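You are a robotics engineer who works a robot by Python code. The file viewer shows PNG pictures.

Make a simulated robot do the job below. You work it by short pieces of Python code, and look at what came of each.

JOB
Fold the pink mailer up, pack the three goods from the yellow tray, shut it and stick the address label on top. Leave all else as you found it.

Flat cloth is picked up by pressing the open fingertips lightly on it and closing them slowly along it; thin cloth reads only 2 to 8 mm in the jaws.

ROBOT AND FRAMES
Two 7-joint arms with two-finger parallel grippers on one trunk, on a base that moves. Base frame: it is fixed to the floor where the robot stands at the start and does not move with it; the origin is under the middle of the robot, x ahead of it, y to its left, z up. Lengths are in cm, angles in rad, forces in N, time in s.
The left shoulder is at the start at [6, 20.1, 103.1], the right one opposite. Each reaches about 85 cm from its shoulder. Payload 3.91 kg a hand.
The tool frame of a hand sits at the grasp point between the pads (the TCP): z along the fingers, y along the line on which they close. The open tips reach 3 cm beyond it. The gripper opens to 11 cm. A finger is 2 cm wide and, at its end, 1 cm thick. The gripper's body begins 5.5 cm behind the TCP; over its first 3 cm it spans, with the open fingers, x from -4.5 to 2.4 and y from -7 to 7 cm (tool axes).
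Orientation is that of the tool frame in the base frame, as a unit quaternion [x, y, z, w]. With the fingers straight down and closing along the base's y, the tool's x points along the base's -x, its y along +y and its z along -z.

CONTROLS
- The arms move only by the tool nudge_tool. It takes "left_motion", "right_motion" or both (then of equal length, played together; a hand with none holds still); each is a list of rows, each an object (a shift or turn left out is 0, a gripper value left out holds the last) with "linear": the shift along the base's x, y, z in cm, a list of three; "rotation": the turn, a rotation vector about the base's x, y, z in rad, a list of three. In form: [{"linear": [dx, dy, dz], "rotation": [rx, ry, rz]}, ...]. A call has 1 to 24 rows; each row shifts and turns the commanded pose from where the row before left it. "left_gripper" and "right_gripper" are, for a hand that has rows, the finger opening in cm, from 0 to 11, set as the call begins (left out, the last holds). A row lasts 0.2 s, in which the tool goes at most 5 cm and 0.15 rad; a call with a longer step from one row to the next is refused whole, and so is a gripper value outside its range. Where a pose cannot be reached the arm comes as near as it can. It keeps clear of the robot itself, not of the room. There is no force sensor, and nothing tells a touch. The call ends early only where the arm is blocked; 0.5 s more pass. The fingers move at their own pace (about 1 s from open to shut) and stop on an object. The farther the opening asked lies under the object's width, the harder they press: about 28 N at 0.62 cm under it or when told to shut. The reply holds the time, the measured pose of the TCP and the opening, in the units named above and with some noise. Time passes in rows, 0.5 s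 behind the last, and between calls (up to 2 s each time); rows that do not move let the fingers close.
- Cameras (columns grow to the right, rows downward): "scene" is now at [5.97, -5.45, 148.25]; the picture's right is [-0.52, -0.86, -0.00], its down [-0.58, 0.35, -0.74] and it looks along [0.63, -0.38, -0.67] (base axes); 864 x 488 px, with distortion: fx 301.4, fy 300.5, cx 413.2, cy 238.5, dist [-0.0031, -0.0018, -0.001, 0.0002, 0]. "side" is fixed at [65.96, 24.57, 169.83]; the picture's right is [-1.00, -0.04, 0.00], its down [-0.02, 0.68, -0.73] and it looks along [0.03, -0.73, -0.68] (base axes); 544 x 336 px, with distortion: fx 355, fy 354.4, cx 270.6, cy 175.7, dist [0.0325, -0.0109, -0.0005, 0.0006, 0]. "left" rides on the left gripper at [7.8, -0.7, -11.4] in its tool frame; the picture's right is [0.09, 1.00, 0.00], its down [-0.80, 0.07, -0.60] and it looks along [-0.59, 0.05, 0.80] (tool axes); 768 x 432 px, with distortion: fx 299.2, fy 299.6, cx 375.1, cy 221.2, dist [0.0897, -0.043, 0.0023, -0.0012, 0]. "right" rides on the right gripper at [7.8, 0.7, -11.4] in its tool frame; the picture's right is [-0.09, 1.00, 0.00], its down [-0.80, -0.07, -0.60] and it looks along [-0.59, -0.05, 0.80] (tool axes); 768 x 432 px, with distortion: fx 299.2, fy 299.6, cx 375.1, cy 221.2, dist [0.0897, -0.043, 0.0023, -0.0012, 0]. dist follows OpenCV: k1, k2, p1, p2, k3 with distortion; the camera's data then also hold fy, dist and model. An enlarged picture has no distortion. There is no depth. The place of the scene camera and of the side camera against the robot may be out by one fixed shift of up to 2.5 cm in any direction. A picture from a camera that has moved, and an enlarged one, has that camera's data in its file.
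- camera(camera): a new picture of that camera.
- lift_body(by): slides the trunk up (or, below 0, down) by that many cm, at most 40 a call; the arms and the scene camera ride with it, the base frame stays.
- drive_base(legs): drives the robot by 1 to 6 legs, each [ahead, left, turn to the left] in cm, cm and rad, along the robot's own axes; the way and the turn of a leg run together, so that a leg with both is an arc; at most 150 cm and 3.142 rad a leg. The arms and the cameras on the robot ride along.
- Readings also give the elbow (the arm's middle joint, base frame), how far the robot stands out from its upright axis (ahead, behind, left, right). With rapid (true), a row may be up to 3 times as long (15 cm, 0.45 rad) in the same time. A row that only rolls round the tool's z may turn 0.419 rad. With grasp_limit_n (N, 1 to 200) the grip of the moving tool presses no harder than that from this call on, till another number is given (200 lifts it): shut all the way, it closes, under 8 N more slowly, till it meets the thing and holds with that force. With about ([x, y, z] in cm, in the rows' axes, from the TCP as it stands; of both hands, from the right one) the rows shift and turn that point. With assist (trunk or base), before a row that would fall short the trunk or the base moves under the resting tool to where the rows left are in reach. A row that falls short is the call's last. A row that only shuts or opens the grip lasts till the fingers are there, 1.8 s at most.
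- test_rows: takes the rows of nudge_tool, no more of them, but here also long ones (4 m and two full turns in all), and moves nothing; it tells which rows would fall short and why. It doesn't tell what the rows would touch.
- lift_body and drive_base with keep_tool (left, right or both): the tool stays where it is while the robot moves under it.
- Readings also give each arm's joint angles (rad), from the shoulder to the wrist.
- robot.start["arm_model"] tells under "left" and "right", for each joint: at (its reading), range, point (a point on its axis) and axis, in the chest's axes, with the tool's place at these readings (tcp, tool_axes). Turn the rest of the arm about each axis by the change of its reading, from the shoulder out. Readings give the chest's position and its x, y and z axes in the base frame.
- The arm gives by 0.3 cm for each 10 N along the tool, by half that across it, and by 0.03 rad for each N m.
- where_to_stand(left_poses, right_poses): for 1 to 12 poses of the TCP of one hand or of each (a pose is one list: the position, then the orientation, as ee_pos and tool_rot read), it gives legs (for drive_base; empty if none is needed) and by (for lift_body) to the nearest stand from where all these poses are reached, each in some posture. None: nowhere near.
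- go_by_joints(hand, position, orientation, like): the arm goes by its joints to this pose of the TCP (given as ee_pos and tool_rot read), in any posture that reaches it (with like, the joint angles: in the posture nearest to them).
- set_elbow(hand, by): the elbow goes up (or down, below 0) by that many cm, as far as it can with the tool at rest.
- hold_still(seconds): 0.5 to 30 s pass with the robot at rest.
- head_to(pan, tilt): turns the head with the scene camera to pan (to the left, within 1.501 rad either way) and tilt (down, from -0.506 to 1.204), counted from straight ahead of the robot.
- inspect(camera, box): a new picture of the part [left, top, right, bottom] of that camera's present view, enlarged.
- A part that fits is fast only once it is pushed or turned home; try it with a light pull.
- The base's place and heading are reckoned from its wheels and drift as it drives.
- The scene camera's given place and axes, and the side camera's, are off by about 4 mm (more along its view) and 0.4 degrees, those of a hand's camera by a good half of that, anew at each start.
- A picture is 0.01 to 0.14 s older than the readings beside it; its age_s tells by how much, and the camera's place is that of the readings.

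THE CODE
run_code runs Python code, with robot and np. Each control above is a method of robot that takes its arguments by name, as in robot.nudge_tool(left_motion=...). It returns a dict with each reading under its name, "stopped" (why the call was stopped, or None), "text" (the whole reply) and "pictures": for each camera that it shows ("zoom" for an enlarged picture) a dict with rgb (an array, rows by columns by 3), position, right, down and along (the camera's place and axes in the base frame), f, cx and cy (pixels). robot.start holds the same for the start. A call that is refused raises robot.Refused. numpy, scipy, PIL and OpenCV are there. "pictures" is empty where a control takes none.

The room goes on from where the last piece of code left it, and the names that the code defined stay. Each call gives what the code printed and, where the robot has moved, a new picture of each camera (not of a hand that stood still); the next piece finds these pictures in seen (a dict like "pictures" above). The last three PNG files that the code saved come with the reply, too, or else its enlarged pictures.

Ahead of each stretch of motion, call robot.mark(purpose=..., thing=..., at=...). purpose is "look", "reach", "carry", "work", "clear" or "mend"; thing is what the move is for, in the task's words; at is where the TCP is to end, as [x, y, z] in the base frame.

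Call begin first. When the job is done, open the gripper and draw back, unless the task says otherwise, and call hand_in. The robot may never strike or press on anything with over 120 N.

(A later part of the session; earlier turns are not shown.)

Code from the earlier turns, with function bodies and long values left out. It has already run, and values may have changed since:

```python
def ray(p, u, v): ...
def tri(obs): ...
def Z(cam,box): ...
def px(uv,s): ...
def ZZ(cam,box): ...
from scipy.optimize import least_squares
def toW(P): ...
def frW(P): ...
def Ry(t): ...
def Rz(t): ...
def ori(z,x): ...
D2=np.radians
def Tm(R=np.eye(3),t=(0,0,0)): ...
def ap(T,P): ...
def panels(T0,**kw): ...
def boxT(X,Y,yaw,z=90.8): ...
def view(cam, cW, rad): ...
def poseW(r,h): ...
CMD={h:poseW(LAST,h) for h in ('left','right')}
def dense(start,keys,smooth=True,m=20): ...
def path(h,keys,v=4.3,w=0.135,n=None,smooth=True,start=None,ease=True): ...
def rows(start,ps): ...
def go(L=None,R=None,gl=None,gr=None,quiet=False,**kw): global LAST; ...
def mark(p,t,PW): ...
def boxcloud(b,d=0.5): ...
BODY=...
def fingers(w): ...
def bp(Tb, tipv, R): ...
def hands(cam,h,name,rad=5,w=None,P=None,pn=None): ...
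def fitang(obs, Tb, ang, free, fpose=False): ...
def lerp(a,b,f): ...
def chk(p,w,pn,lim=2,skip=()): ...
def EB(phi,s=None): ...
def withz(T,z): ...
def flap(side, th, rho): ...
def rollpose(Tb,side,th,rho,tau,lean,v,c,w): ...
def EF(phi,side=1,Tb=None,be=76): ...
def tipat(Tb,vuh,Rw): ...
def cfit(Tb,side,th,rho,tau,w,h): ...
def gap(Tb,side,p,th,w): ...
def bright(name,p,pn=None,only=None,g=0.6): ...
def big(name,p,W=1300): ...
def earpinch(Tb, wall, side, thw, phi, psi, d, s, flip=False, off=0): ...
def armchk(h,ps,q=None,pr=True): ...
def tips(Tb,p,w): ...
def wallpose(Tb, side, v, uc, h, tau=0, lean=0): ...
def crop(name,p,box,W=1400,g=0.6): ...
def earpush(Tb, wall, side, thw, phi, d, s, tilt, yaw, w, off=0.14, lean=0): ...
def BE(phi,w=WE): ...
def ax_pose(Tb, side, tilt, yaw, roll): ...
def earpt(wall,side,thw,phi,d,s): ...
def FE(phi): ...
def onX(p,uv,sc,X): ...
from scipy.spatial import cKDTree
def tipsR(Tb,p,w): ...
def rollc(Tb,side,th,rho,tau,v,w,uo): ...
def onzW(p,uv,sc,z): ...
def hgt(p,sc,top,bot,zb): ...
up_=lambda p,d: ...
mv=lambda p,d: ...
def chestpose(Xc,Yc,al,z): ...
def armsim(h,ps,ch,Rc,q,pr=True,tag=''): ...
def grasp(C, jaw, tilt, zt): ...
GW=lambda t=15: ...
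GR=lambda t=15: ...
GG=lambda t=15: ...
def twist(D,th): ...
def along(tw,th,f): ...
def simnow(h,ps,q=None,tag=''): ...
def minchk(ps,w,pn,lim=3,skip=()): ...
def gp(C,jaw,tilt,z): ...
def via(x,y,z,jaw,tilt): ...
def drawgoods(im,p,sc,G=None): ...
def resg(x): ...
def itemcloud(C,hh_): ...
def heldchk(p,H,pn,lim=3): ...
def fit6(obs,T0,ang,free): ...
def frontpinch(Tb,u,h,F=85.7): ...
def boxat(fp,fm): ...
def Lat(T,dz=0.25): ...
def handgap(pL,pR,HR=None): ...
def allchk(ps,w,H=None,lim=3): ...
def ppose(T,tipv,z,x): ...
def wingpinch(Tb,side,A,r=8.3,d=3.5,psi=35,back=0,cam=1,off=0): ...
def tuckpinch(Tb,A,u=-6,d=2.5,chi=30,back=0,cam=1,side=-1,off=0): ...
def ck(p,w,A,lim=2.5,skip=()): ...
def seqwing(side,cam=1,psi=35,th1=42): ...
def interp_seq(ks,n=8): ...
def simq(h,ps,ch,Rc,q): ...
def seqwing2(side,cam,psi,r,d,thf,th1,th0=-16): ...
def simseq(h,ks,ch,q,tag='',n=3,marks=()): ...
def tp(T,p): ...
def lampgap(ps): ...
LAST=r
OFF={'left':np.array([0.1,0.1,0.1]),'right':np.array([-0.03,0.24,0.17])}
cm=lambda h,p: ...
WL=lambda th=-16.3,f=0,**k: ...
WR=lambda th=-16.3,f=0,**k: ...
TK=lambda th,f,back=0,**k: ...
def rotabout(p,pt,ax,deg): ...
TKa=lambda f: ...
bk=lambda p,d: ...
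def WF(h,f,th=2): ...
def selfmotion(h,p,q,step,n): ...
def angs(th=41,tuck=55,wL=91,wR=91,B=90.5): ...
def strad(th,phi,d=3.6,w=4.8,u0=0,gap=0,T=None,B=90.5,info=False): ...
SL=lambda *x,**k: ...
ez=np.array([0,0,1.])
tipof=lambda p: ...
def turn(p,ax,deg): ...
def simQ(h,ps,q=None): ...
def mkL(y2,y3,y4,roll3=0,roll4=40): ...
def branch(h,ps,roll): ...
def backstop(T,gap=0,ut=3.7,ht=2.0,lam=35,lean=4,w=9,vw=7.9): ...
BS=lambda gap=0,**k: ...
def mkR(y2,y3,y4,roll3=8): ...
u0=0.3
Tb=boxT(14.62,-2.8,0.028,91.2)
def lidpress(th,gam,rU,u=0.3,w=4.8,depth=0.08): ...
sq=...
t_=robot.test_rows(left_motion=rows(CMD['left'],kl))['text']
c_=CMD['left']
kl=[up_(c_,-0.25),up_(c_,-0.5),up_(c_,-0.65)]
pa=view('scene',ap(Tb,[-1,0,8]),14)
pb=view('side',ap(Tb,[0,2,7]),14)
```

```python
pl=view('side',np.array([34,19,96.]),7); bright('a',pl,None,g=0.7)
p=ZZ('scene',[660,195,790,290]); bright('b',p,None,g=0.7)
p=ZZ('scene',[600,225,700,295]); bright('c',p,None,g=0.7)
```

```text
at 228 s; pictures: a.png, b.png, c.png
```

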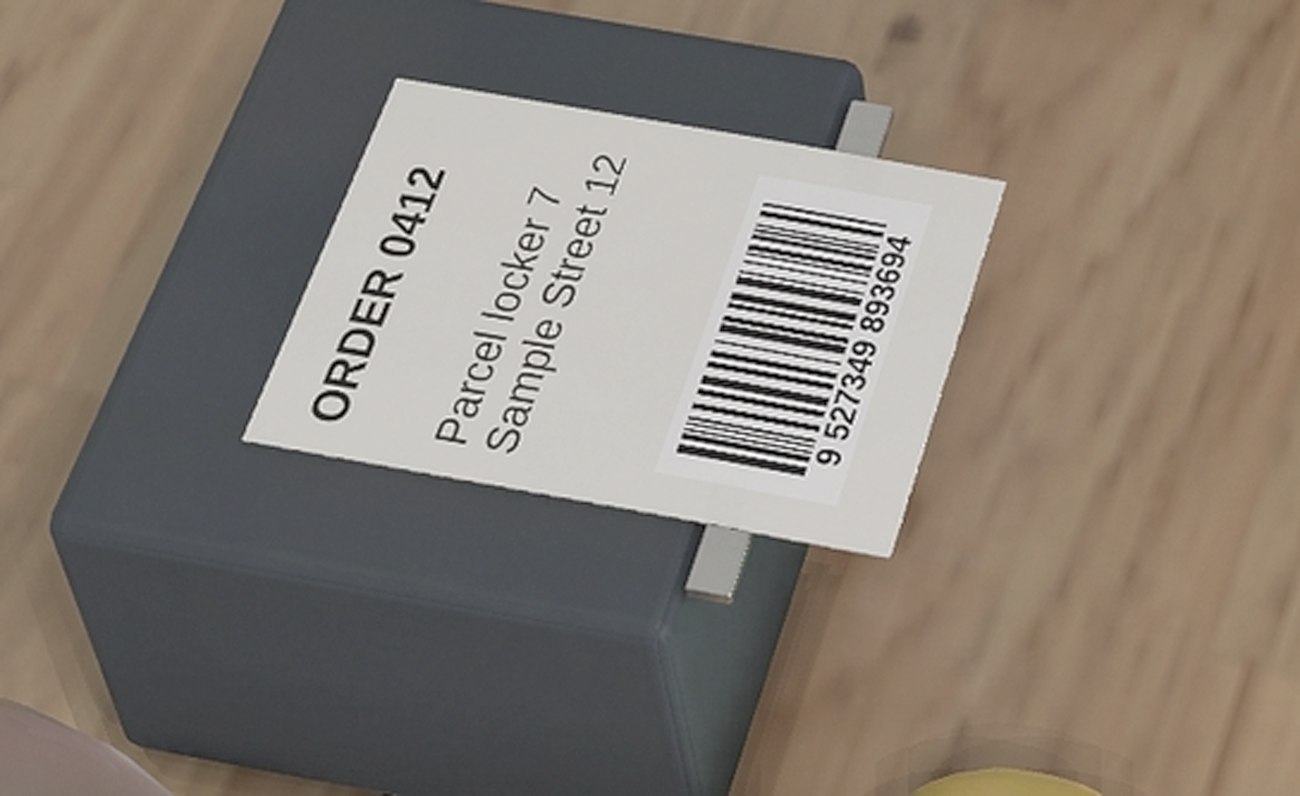

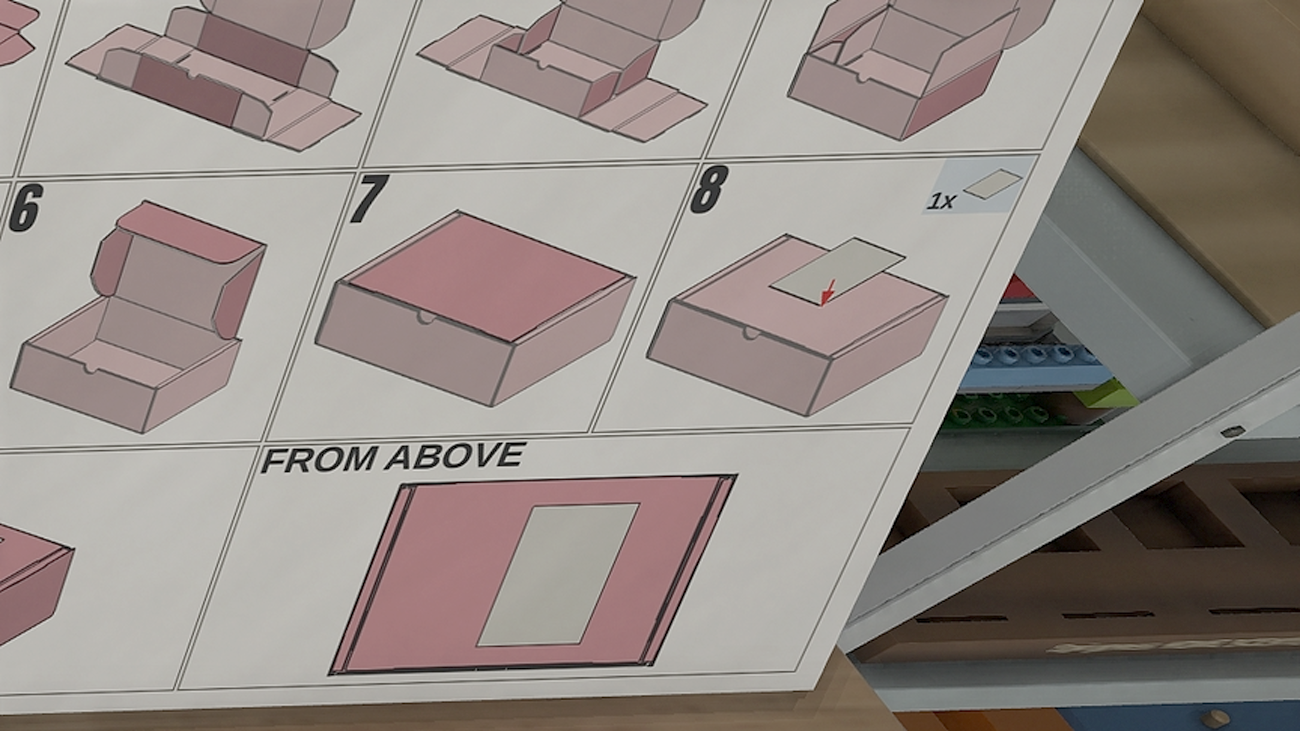

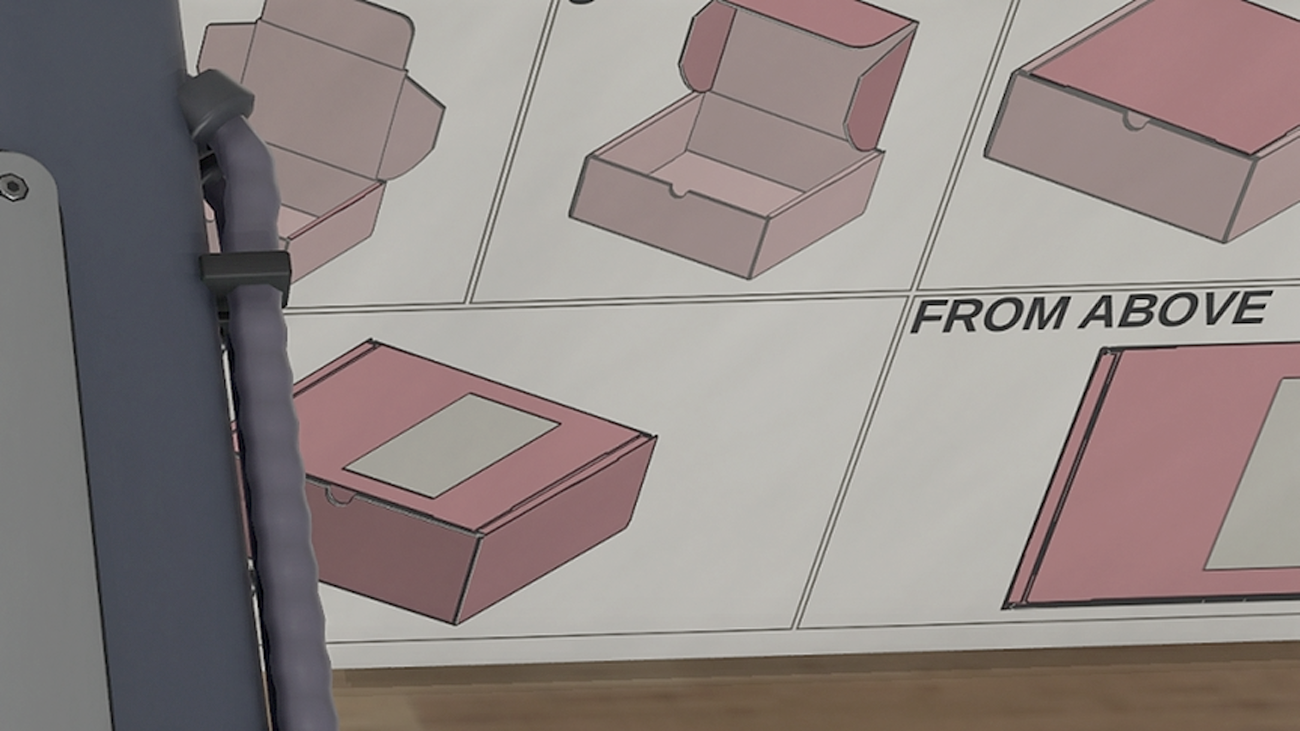

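```python
c_=CMD['left']; kl=[up_(c_,0.5),up_(c_,1.4),mv(c_,(0,0.4,2.8))]
mark('clear','mailer lid',kl[-1][0])
go(L=kl)
pa=view('scene',ap(Tb,[-1,0,8]),14); bright('a',pa,None,g=0.7)
pb=view('side',ap(Tb,[0,2,7]),14); bright('b',pb,None,g=0.7)
```

```text
left W [  9.04  -2.1  104.34] meas-cmd [-0.    0.25  0.1 ] [ 0.003  0.003 -0.007] grip 4.75 q [-0.494, 0.745, -0.016, 1.58, -0.258, 1.124, 2.217]
right W [28.66 -0.48 95.46] meas-cmd [ 0.11  0.32 -0.02] [ 0.     0.004 -0.   ] grip 8.96 q [0.159, 1.323, 0.785, 0.991, -0.63, 0.942, 1.972]
['time_s: 229.0', "left joints allow a turn about the tool's z of: [5.76, -1.745]"] stopped: None
at 229 s; pictures: scene, left, side, a.png, b.png
```

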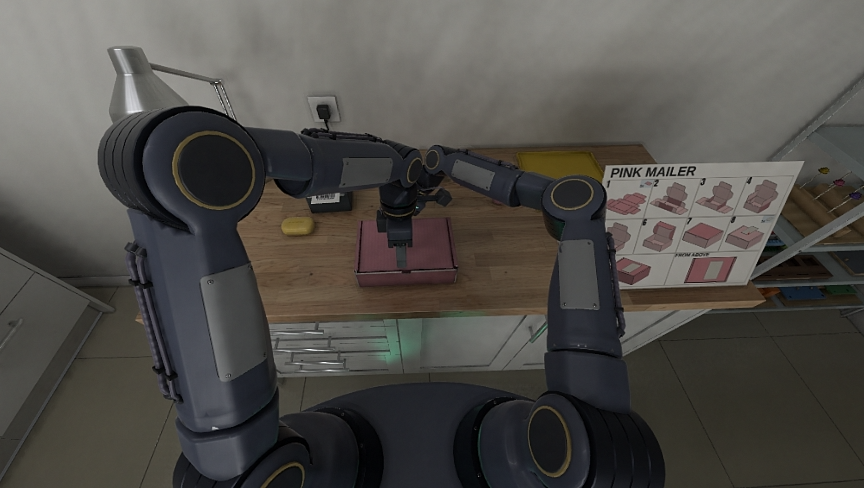

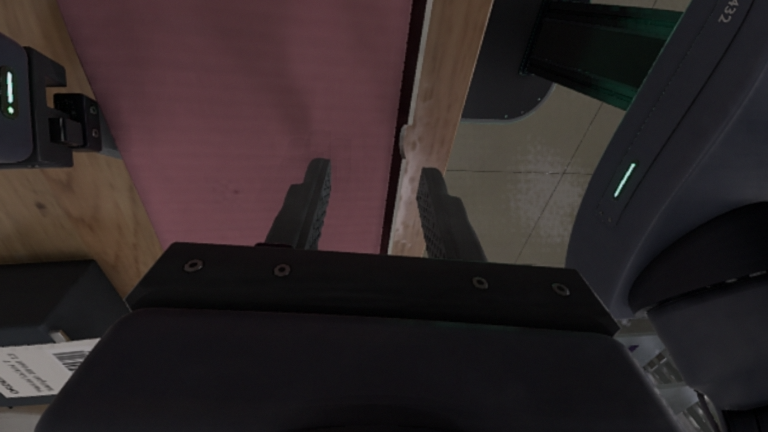

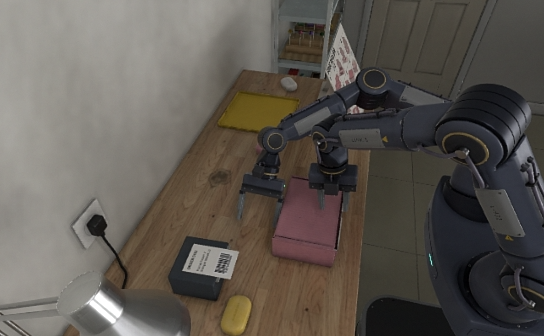

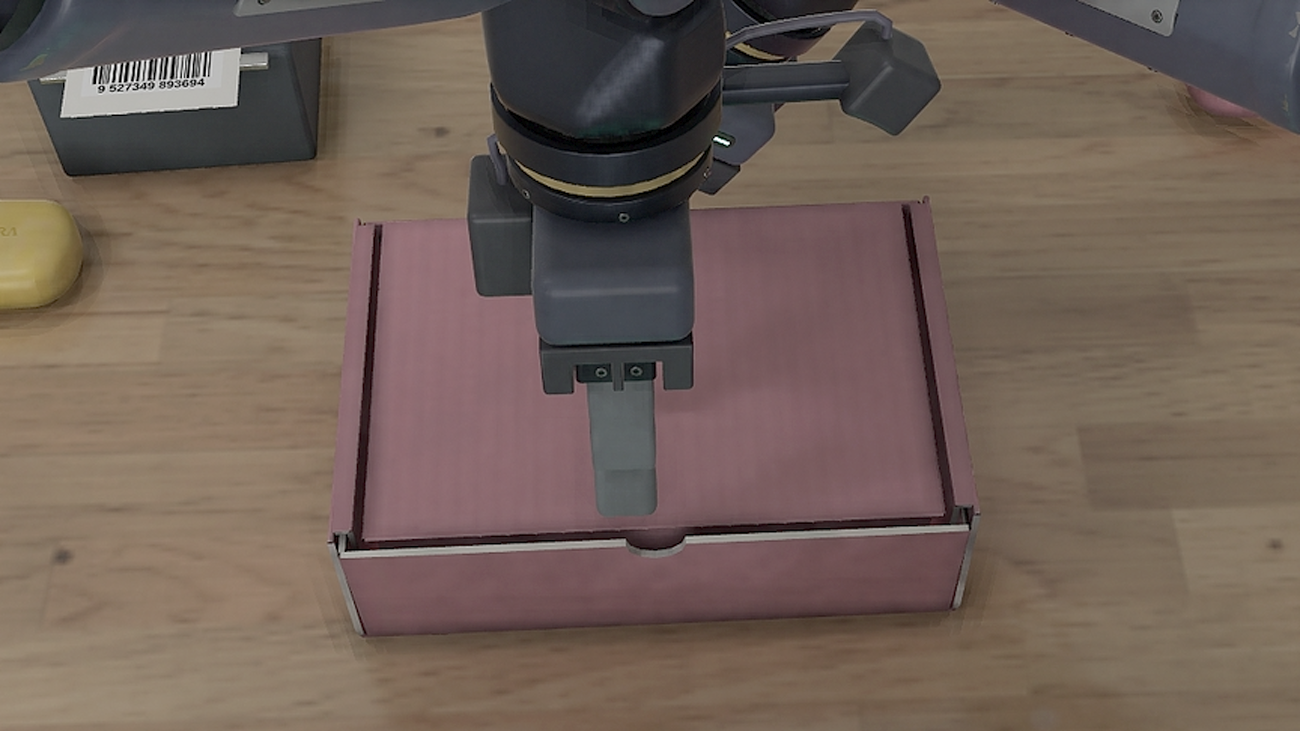

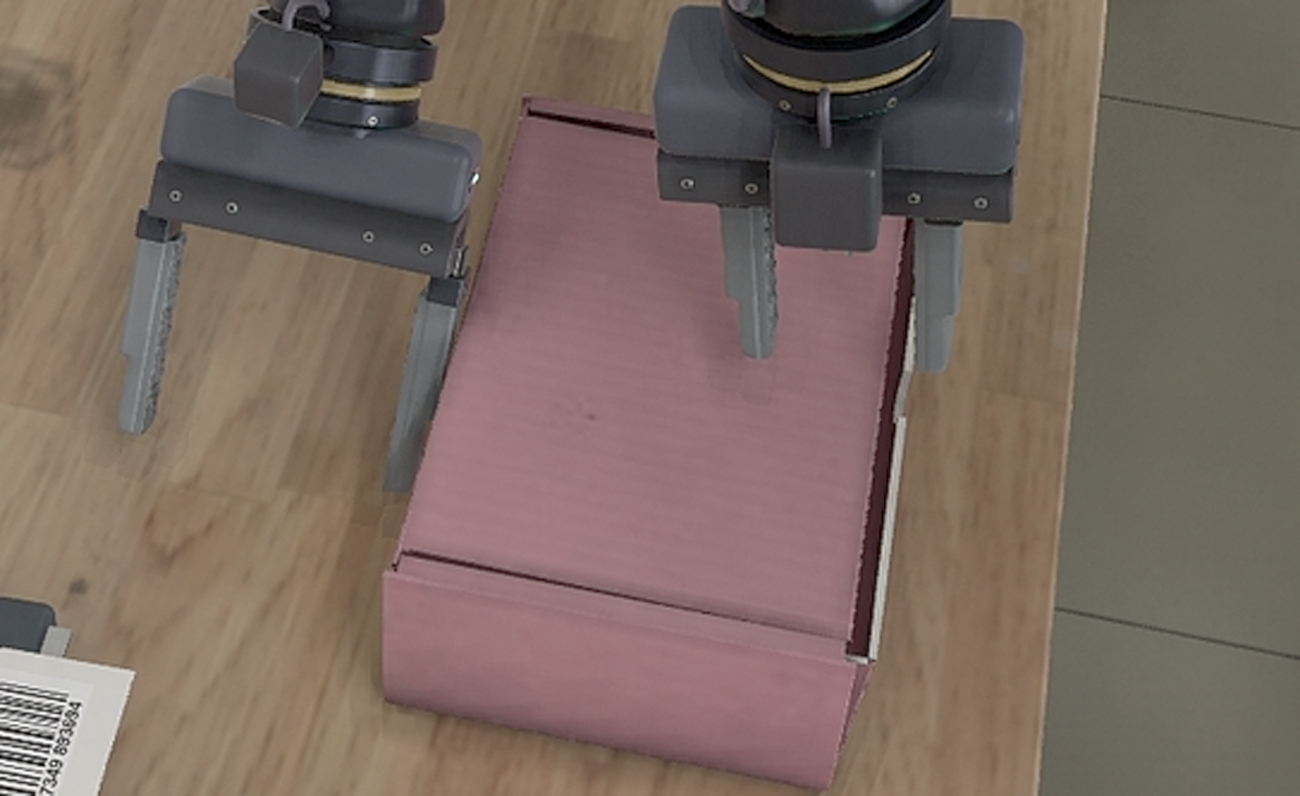

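```python
sa=1300/pa['rgb'].shape[1]; sb=1300/pb['rgb'].shape[1]; sl=1300/pl['rgb'].shape[1]
oa=[(pa,sa,(341,552),'F',(-14.9,11.55)),(pa,sa,(969,525),'F',(-14.9,-11.55)),(pa,sa,(363,540),'lid',(30.05,10.75)),(pa,sa,(944,517),'lid',(30.05,-10.75)),(pa,sa,(359,222),'B',(15.05,11.55)),(pa,sa,(927,200),'B',(15.05,-11.55))]
T16,A16=fitang(oa,withz(Tb,91.1),angs(th=92,tuck=86),['F'],True)
LC={}
for n,ua,ul in (('FL',(61,117),(890,556)),('FR',(236,106),(1006,183))):
    X,r_=tri([(pa,*px(ua,sa)),(pl,*px(ul,sl))]); print(n,toW(X).round(2),r_,onzW(pa,ua,sa,98.1).round(2))
for n,ul in (('BL',(243,440)),('BR',(397,78)),('FR',(1006,183)),('FL',(890,556)),('barL',(734,596)),('barR',(892,105)),('barLb',(686,592))):
    LC[n]=onzW(pl,ul,sl,98.1); print(n,LC[n].round(2))
ps_=view('scene',np.array([27,24,93.]),9); bright('a',ps_,None,g=0.7); pt_=view('side',np.array([27,24,93.]),8); bright('b',pt_,None,g=0.7)
```

```text
{'F': 86.9} (array([14.46, -2.83, 91.1 ]), 0.0161) res [0.07 0.04 0.03 0.05 0.22 0.27]
FL [28.16 22.37 98.64] [0.04 0.04] [28.63 22.62 98.1 ]
FR [28.57 14.88 98.65] [0.04 0.04] [29.05 15.06 98.1 ]
BL [39.75 22.66 98.1 ]
BR [40.19 15.04 98.1 ]
FR [28.75 14.49 98.1 ]
FL [28.33 22.05 98.1 ]
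barL [30.6  23.39 98.1 ]
barR [31.27 13.39 98.1 ]
barLb [31.4  23.52 98.1 ]
at 229 s; pictures: a.png, b.png
```

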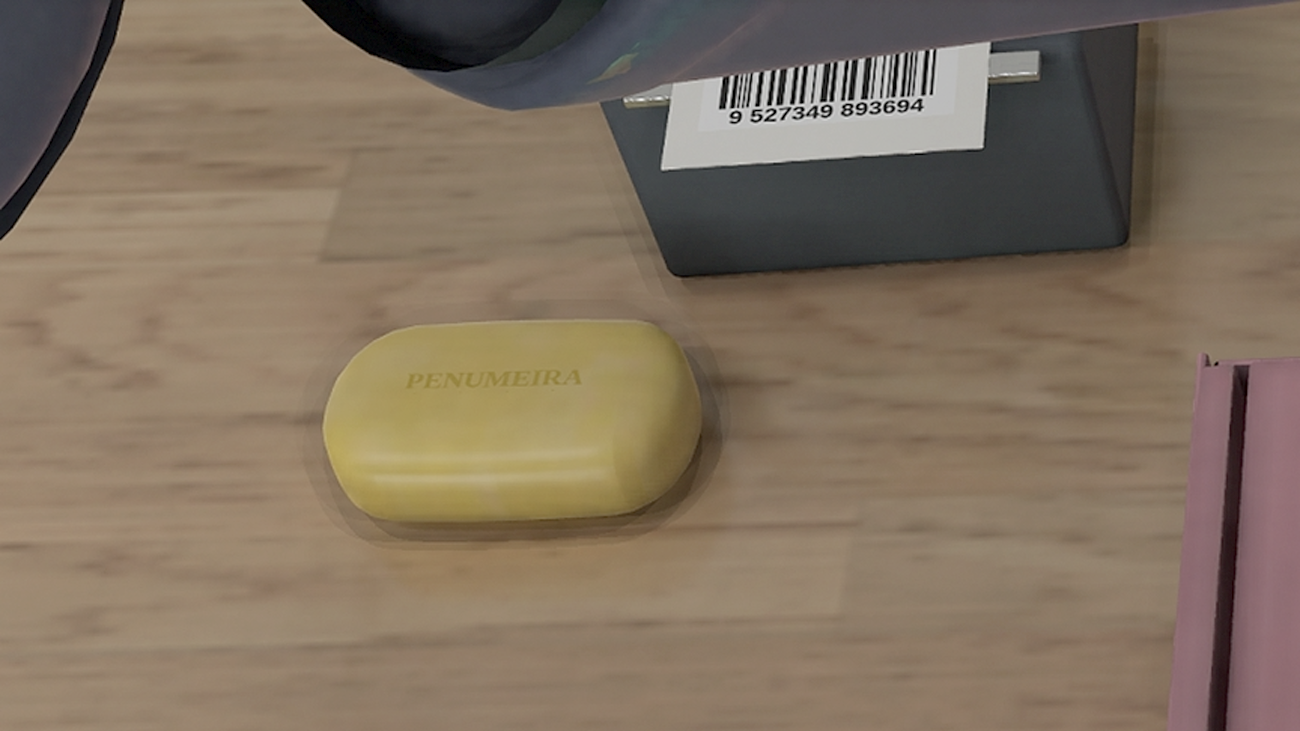

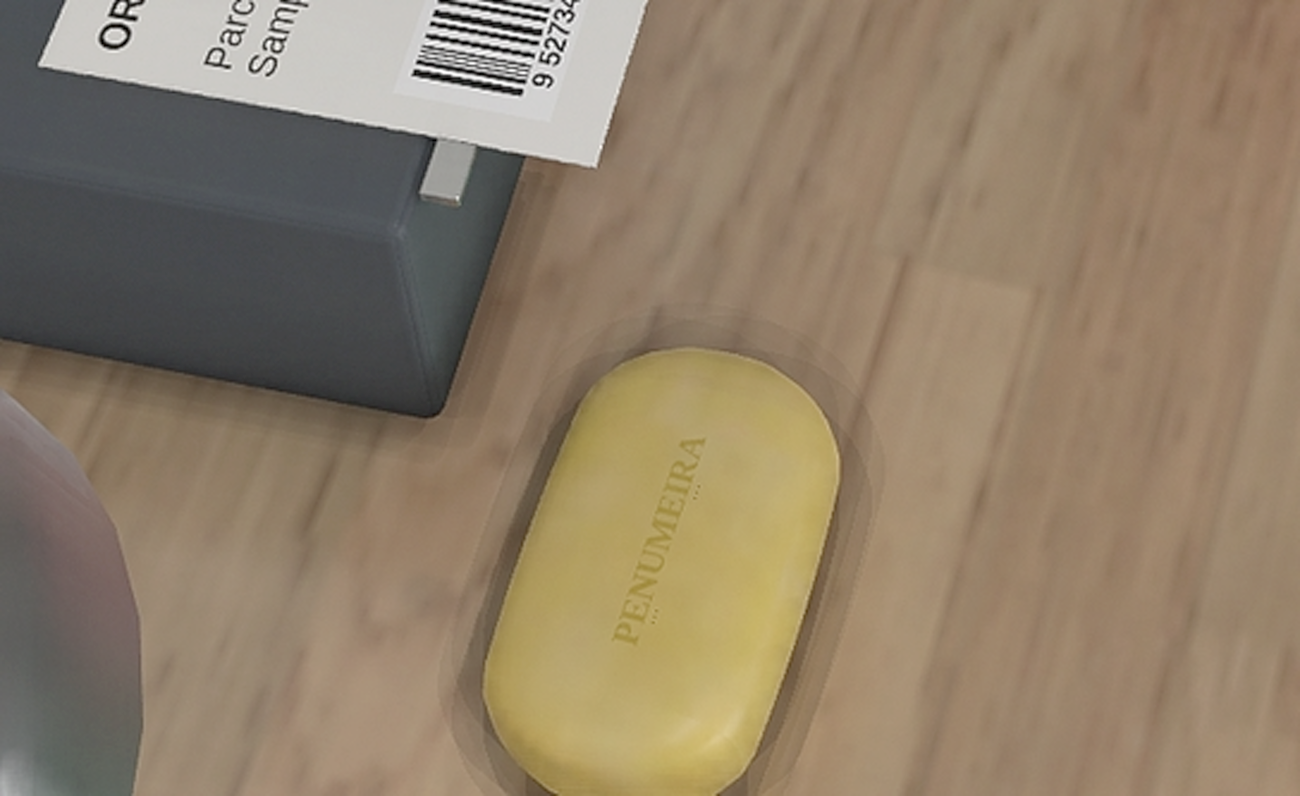

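```python
s1=1300/ps_['rgb'].shape[1]; s2=1300/pt_['rgb'].shape[1]
X,r_=tri([(ps_,*px((494,379),s1)),(pt_,*px((660,540),s2))]); print('soap text',toW(X).round(2),r_)
for uv in ((702,425),(324,425),(510,520),(520,322)): print(onzW(ps_,uv,s1,92.3).round(1))
for uv in ((672,275),(1126,243)): print('disp foot',onzW(ps_,uv,s1,90.85).round(2))
Tb=boxT(14.5,-2.85,0.017,91.2); eu=Tb[:3,1]; ev=Tb[:3,0]
pn=panels(Tb,**angs(th=92,tuck=86))
FL=np.array([28.5,22.5,98.25]); FR=np.array([28.93,14.95,98.25]); yl=np.arctan2(FR[0]-FL[0],FL[1]-FR[1]); TLb=Tm(Rz(yl),(FL+FR)/2); print(np.degrees(yl))
SOAP=boxcloud((23.2,29.3,22.3,31.6,90.8,93.6),.4); DISP=ap(TLb,boxcloud((3.3,14.3,-6,6,-7.4,-0.05),.4)); BAR=ap(TLb,boxcloud((2.35,3.3,-5,5,-.4,-.05),.2))
OBS=cKDTree(np.vstack([SOAP,DISP,BAR,boxcloud((32.5,39.5,-41.3,-30,90.8,93.6),.5)]))
def labpinch(T,pitch,dy=0,over=1.8,lat=0,dz=0,back=0):
    R=Ry(D2(pitch))@Rz(D2(dy))@ori([1,0,0],[0,-1,0]); return bp(T,np.array([over,lat,dz])-back*R[:,2],R)
def clr(p,w):
    Q=np.vstack([BODY,fingers(w)])@p[1].T+p[0]
    return 'soap %.1f disp %.1f bar %.1f zmin %.1f'%(cKDTree(SOAP).query(Q)[0].min(),cKDTree(DISP).query(Q)[0].min(),cKDTree(BAR).query(Q)[0].min(),Q[:,2].min()-90.9),[c for c in chk(p,w,pn,3) if 'OBST' not in c and 'TABLE' not in c][:3]
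for pitch in (8,12,16):
    for dy in (0,-6,-12): print(pitch,dy,clr(labpinch(TLb,pitch,dy),3.5))
```

```text
soap text [25.58 27.19 94.14] [0.03 0.03]
[25.5 22.7 92.3]
[25.8 32.  92.3]
[22.6 26.8 92.3]
[29.  27.8 92.3]
disp foot [31.8  24.86 90.85]
disp foot [32.54 13.12 90.85]
3.259681884400843
8 0 ('soap 2.6 disp 1.7 bar 1.6 zmin 2.8', ['body-lid 0.1', 'body-feL 1.6', 'body-beL 0.2'])
8 -6 ('soap 1.9 disp 1.7 bar 1.5 zmin 2.7', ['body-lid 1.5', 'body-feL 1.6', 'body-beL 0.9'])
8 -12 ('soap 1.5 disp 1.6 bar 1.5 zmin 2.7', ['body-feL 3.0', 'body-beL 2.4', 'body-oL 1.9'])
12 0 ('soap 2.9 disp 1.9 bar 1.6 zmin 3.4', ['body-lid 0.6', 'body-feL 2.7', 'body-beL 1.0'])
12 -6 ('soap 2.3 disp 1.8 bar 1.6 zmin 3.4', ['body-lid 1.7', 'body-feL 2.7', 'body-beL 1.5'])
12 -12 ('soap 1.9 disp 1.7 bar 1.5 zmin 3.3', ['body-beL 2.9', 'body-oL 2.1', 'body-sL 2.1'])
16 0 ('soap 3.2 disp 2.0 bar 1.6 zmin 4.1', ['body-lid 1.5', 'body-beL 1.9', 'body-oL 1.5'])
16 -6 ('soap 2.8 disp 1.9 bar 1.6 zmin 4.0', ['body-lid 2.4', 'body-beL 2.4', 'body-oL 1.8'])
16 -12 ('soap 2.4 disp 1.8 bar 1.6 zmin 3.9', ['body-oL 2.7', 'body-sL 2.7'])
at 229 s; pictures: none, as the robot has not moved
```

```python
OFF['left']=np.array([0.05,0.08,0.08])
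LP=lambda **k: cm('left',labpinch(TLb,12,-10,lat=-0.2,**k))
def tippose(t,R): return (np.array(t,float)-3*R[:,2],R)
c0=CMD['left']; P5=LP(back=4.5)
def rpress(v,u,h,lam=0,lean=0):
    z=np.array([0,np.sin(D2(lam)),-np.cos(D2(lam))]); x=np.array([0,np.cos(D2(lam)),np.sin(D2(lam))])
    return cm('right',bp(Tb,[v,u,h],Ry(D2(-lean))@ori(z,x)))
for yy in (0,-10,-20):
    R1_=Rz(D2(yy))@lerp(c0,P5,0.42)[1]; R2_=Rz(D2(yy/2))@lerp(c0,P5,0.82)[1]
    kL=[tippose((15,9,104.5),R1_),tippose((22,18.5,102.5),R2_),P5]
    pL=path('left',kL); Q,E=simQ('left',interp_seq([c0]+pL+[LP()],2)); print(yy,len(pL),E.max().round(1),Q[:,6].max().round(1),Q[-1].round(1))
    print(allchk(dense(c0,kL),3.5,lim=2.6))
RWait=rpress(5.5,-6,14.5,12)
kR=[mv(CMD['right'],1.0*ev+6*ez-2*eu),lerp(mv(CMD['right'],11*ez-5*eu),RWait,0.3),RWait]
print(allchk(dense(CMD['right'],kR)[5:],5,lim=3)); simnow('right',path('right',kR))
```

```text
0 13 0.0 2.6 [-0.5  1.3 -0.9  1.9 -0.2 -1.2  2.2]
({'body-oL': (2.4, 60), 'body-sL': (2.4, 60)}, 61)
-10 13 0.0 2.2 [-0.2  1.  -0.6  1.9 -0.3 -1.1  1.9]
({'body-oL': (2.4, 60), 'body-sL': (2.4, 60)}, 61)
-20 14 0.0 2.2 [ 0.3  0.9  0.1  1.9 -0.3 -1.   1.3]
({'body-oL': (2.4, 60), 'body-sL': (2.4, 60)}, 61)
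({'body-B': (1.6, 0), 'body-lid': (1.6, 0), 'fing-B': (2.8, 0), 'fing-lid': (2.8, 0)}, 56)
 right err 0.00 marg 0.75 card 14.4 q4min 0.94 |q6|min 1.00 q [ 0.12  0.85  0.71  1.31 -0.68  1.26  2.25] elb [ -3. -35. 134.] wr [ 20. -14. 129.]
at 229 s; pictures: none, as the robot has not moved
```

```python
yy=-15; R1_=Rz(D2(yy))@lerp(c0,P5,0.42)[1]; R2_=Rz(D2(yy/2))@lerp(c0,P5,0.82)[1]
kL=[tippose((15,9,104.5),R1_),tippose((22,18.5,102.5),R2_),P5]; pL=path('left',kL); pR=path('right',kR,n=len(pL))
print(min(handgap(a_,b_) for a_,b_ in zip(pL,pR)))
t_=robot.test_rows(left_motion=rows(CMD['left'],pL+[LP()]),right_motion=rows(CMD['right'],pR+[pR[-1]]))['text']; print(t_)
if 'every row is in reach' in t_:
    mark('reach','address label',LP()[0])
    go(pL,pR,gl=3.5,gr=0)
    ph=Z('left',[200,0,560,230]); bright('a',ph,None,g=0.7)
    ps_=view('scene',np.array([27,18,98.]),9); bright('b',ps_,None,g=0.7); pt_=view('side',np.array([27,18,98.]),9); bright('c',pt_,None,g=0.7)
```

```text
8.261193385230497
every row is in reach
left W [23.45 19.65 99.68] meas-cmd [ 0.26  0.21 -0.03] [0.009 0.005 0.001] grip 3.47 q [0.005, 0.871, -0.309, 2.019, -0.349, -1.131, 1.564]
right W [ 20.13  -9.33 108.59] meas-cmd [-0.01  0.29  0.13] [0.002 0.006 0.002] grip 0.0 q [0.122, 0.862, 0.733, 1.304, -0.696, 1.276, 2.265]
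['time_s: 232.2', "left joints allow a turn about the tool's z of: [6.109, -4.014]", "right joints allow a turn about the tool's z of: [1.745, -5.411]"] stopped: None
at 232 s; pictures: scene, right, left, side, a.png, b.png, c.png
```

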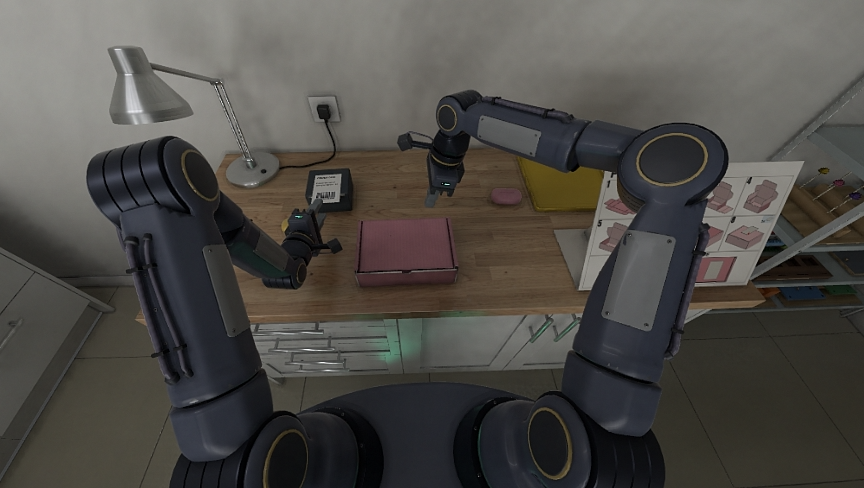

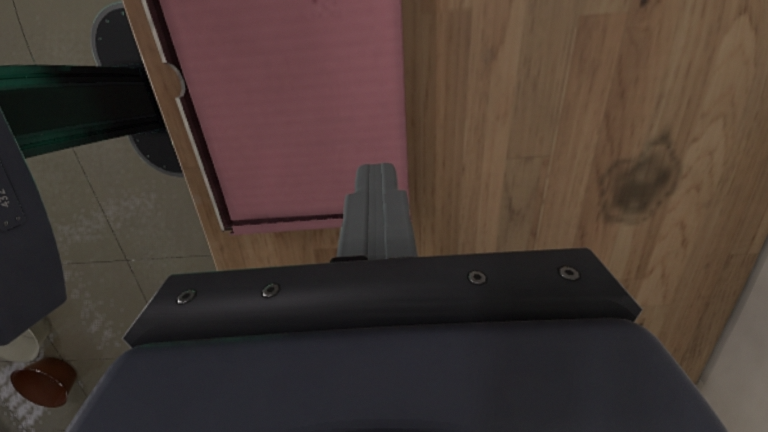

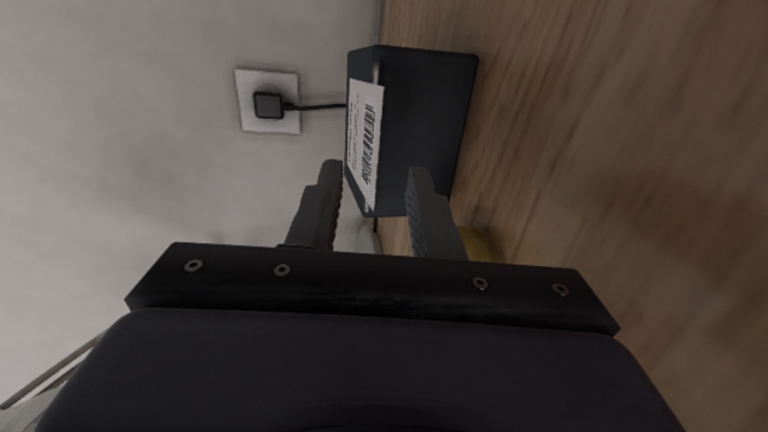

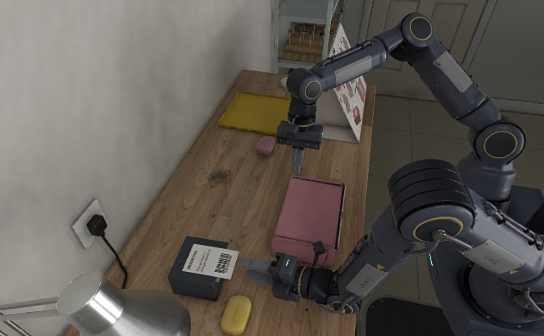

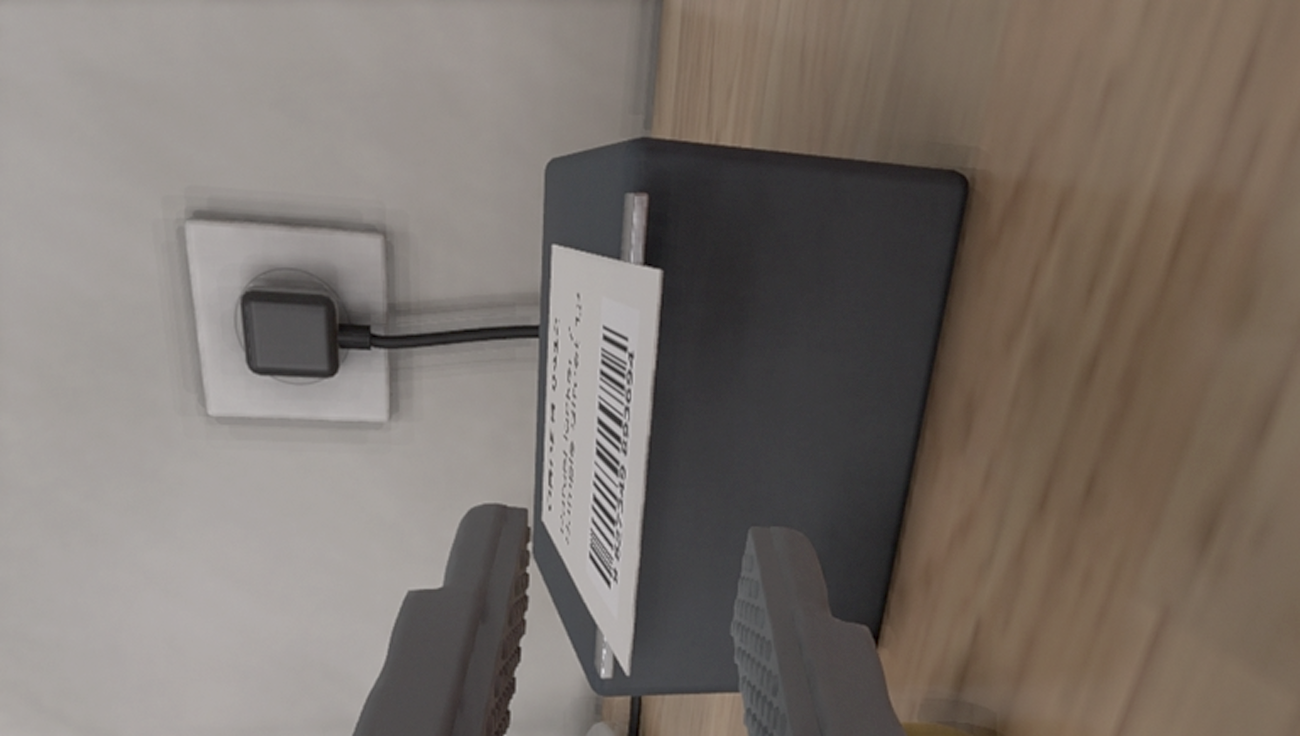

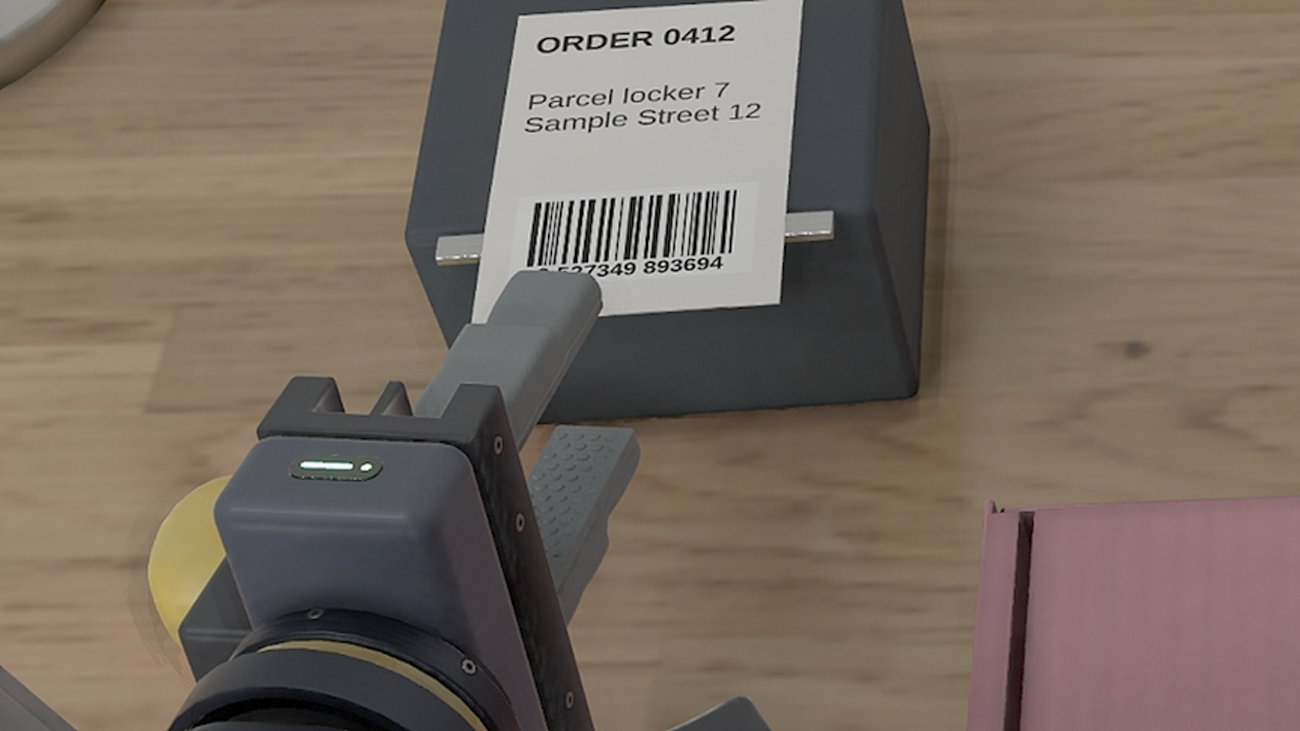

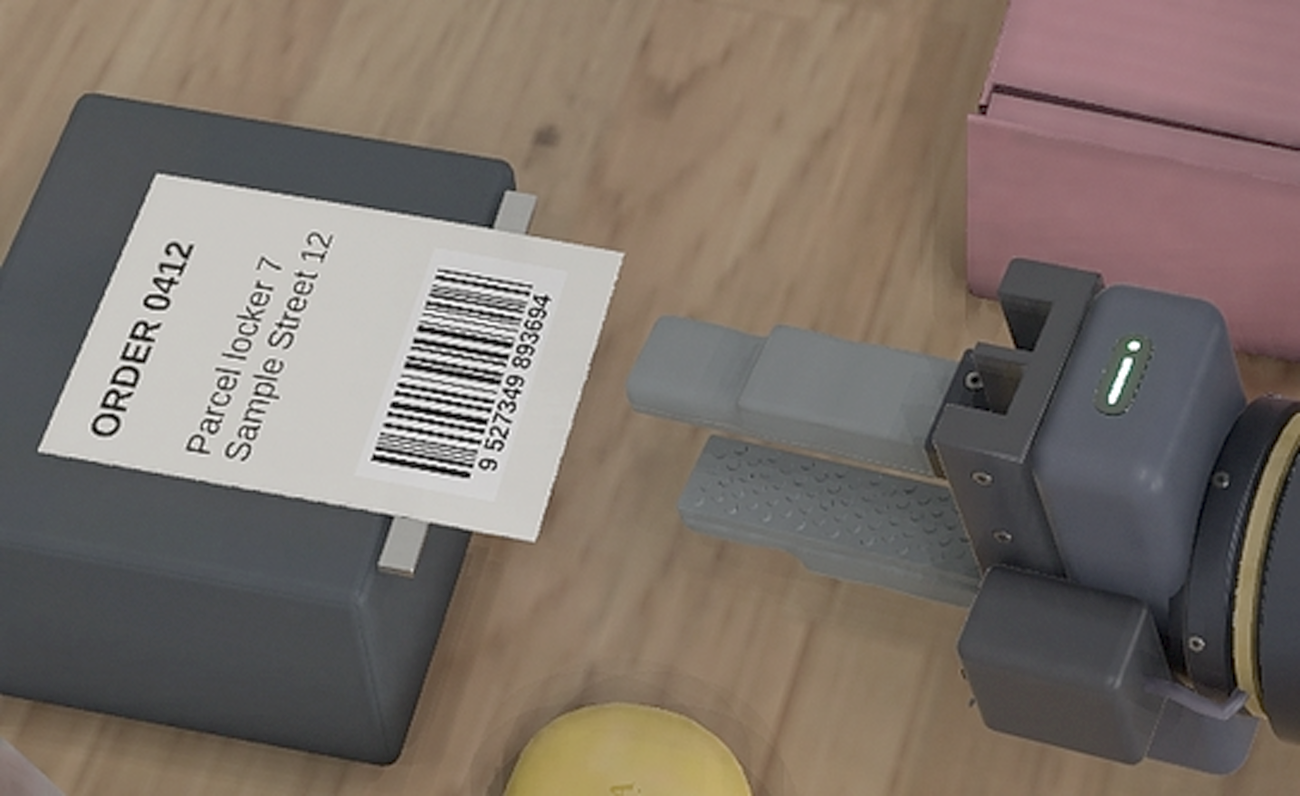

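```python
sh=1300/ph['rgb'].shape[1]; s1=1300/ps_['rgb'].shape[1]; s2=1300/pt_['rgb'].shape[1]
Pm,Rm=poseW(LAST,'left'); LAB2={}
for n,uh,us in (('FR',(663,269),(780,303)),('FL',(629,674),(472,323)),('BR',(552,245),(803,-1)),('BL',(542,519),(518,16)),('barR',(645,194),(833,229))):
    X,r_=tri([(ph,*px(uh,sh)),(ps_,*px(us,s1))]); LAB2[n]=toW(X); print(n,toW(X).round(2),r_,'tool',((toW(X)-Pm)@Rm).round(2))
# label pose from the hand camera alone (size known)
def resl(x):
    T=Tm(Rz(x[3]),x[:3]); return np.concatenate([np.cross(frW(ap(T,c))-ph['position'],ray(ph,*px(uv,sh))) for c,uv in (([0,-3.8,0],(663,269)),([0,3.8,0],(629,674)),([11.45,-3.8,0],(552,245)),([11.45,3.8,0],(542,519)))])
s=least_squares(resl,[28.7,18.7,98.25,0.057]); print(s.x.round(3),np.abs(s.fun).max().round(2))
for uv,n in (((640,400),'upper tip'),((685,508),'lower tip')): pass
print('side: label front edge',onzW(pt_,(580,397),s2,98.2).round(2))
hands('side','left','a',rad=6,P=(Pm,Rm)); hands('scene','left','b',rad=6,P=(Pm,Rm))
```

```text
FR [28.83 15.05 98.4 ] [0.12 0.12] tool [3.92 0.12 6.03]
FL [28.27 22.47 98.48] [0.02 0.02] tool [-3.38  0.14  4.61]
BR [40.13 15.79 98.47] [0.17 0.17] tool [ 1.92 -2.36 16.89]
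BL [39.56 23.25 98.53] [0.08 0.08] tool [-5.42 -2.32 15.47]
barR [31.7  14.09 98.11] [0.12 0.12] tool [ 4.54 -0.21  8.99]
[2.9037e+01 1.8998e+01 9.8373e+01 6.8000e-02] 0.06
side: label front edge [28.5  18.45 98.2 ]
at 232 s; pictures: a.png, b.png
```

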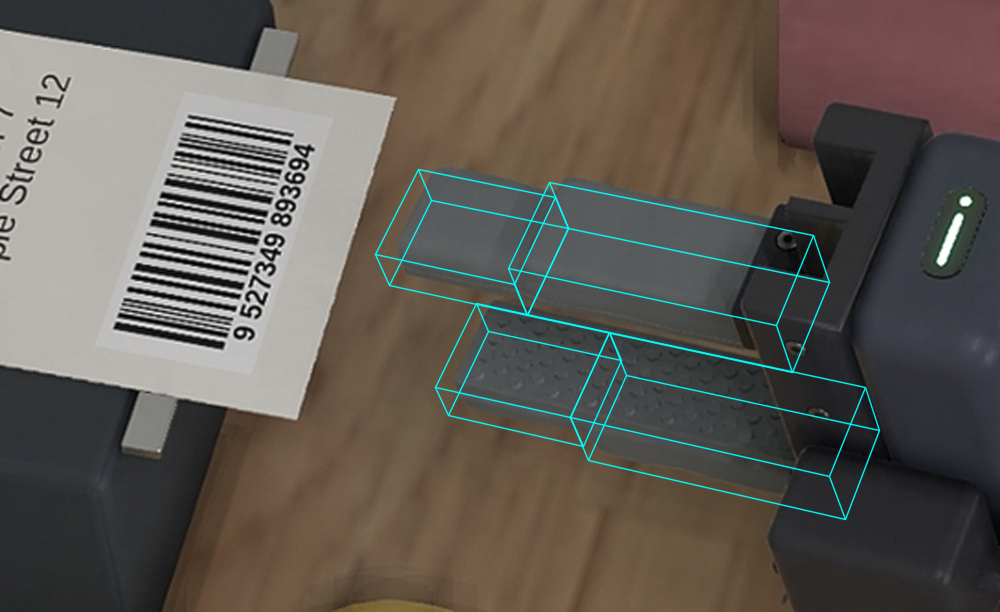

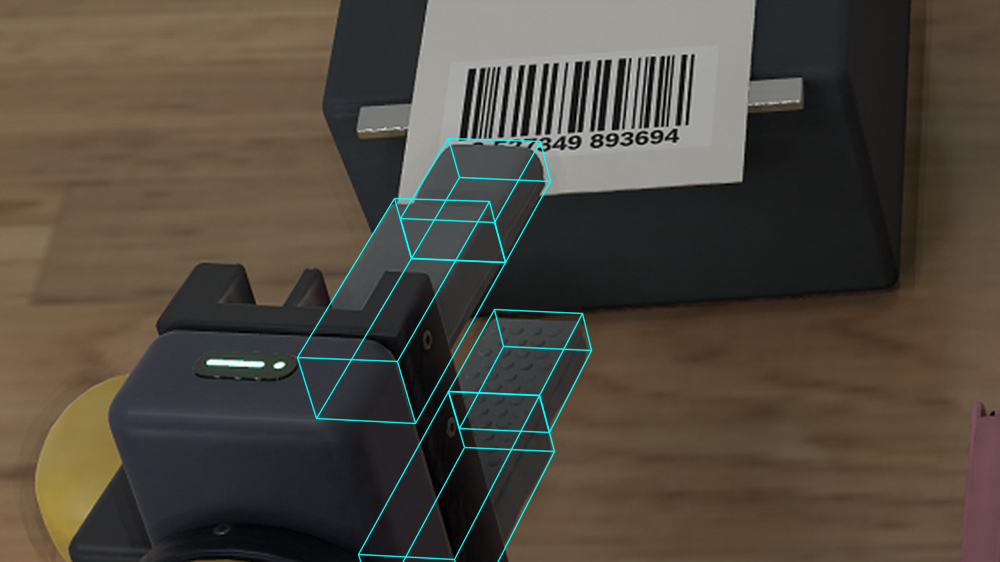

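```python
c0=CMD['left']; tgt=bk(c0,-4.45); tipz=(Pm+(tgt[0]-c0[0])+2.9*Rm[:,2])[2]; tgt=up_(tgt,98.55-tipz); print(tipz,tgt[0].round(2))
mark('reach','address label',tgt[0])
go(L=path('left',[tgt],v=1.8),quiet=True)
go(L=[CMD['left']],gl=0)
ph=Z('left',[200,0,560,230]); bright('a',ph,None,g=0.7)
ps_=view('scene',np.array([32,18,98.]),9); bright('b',ps_,None,g=0.7); pt_=view('side',np.array([32,18,98.]),9); bright('c',pt_,None,g=0.7)
```

```text
98.15663594508746 [27.51 18.91 99.19]
left W [27.67 18.97 99.51] meas-cmd [0.16 0.06 0.32] [ 0.004 -0.007  0.002] grip 0.02 q [0.002, 0.929, -0.278, 1.868, -0.325, -1.045, 1.58]
right W [ 20.15  -9.34 108.57] meas-cmd [0.   0.28 0.11] [0.002 0.006 0.002] grip 0.0 q [0.122, 0.864, 0.733, 1.302, -0.696, 1.276, 2.264]
['time_s: 234.5', "left joints allow a turn about the tool's z of: [6.109, -4.014]"] stopped: None
at 234 s; pictures: scene, left, side, a.png, b.png, c.png
```

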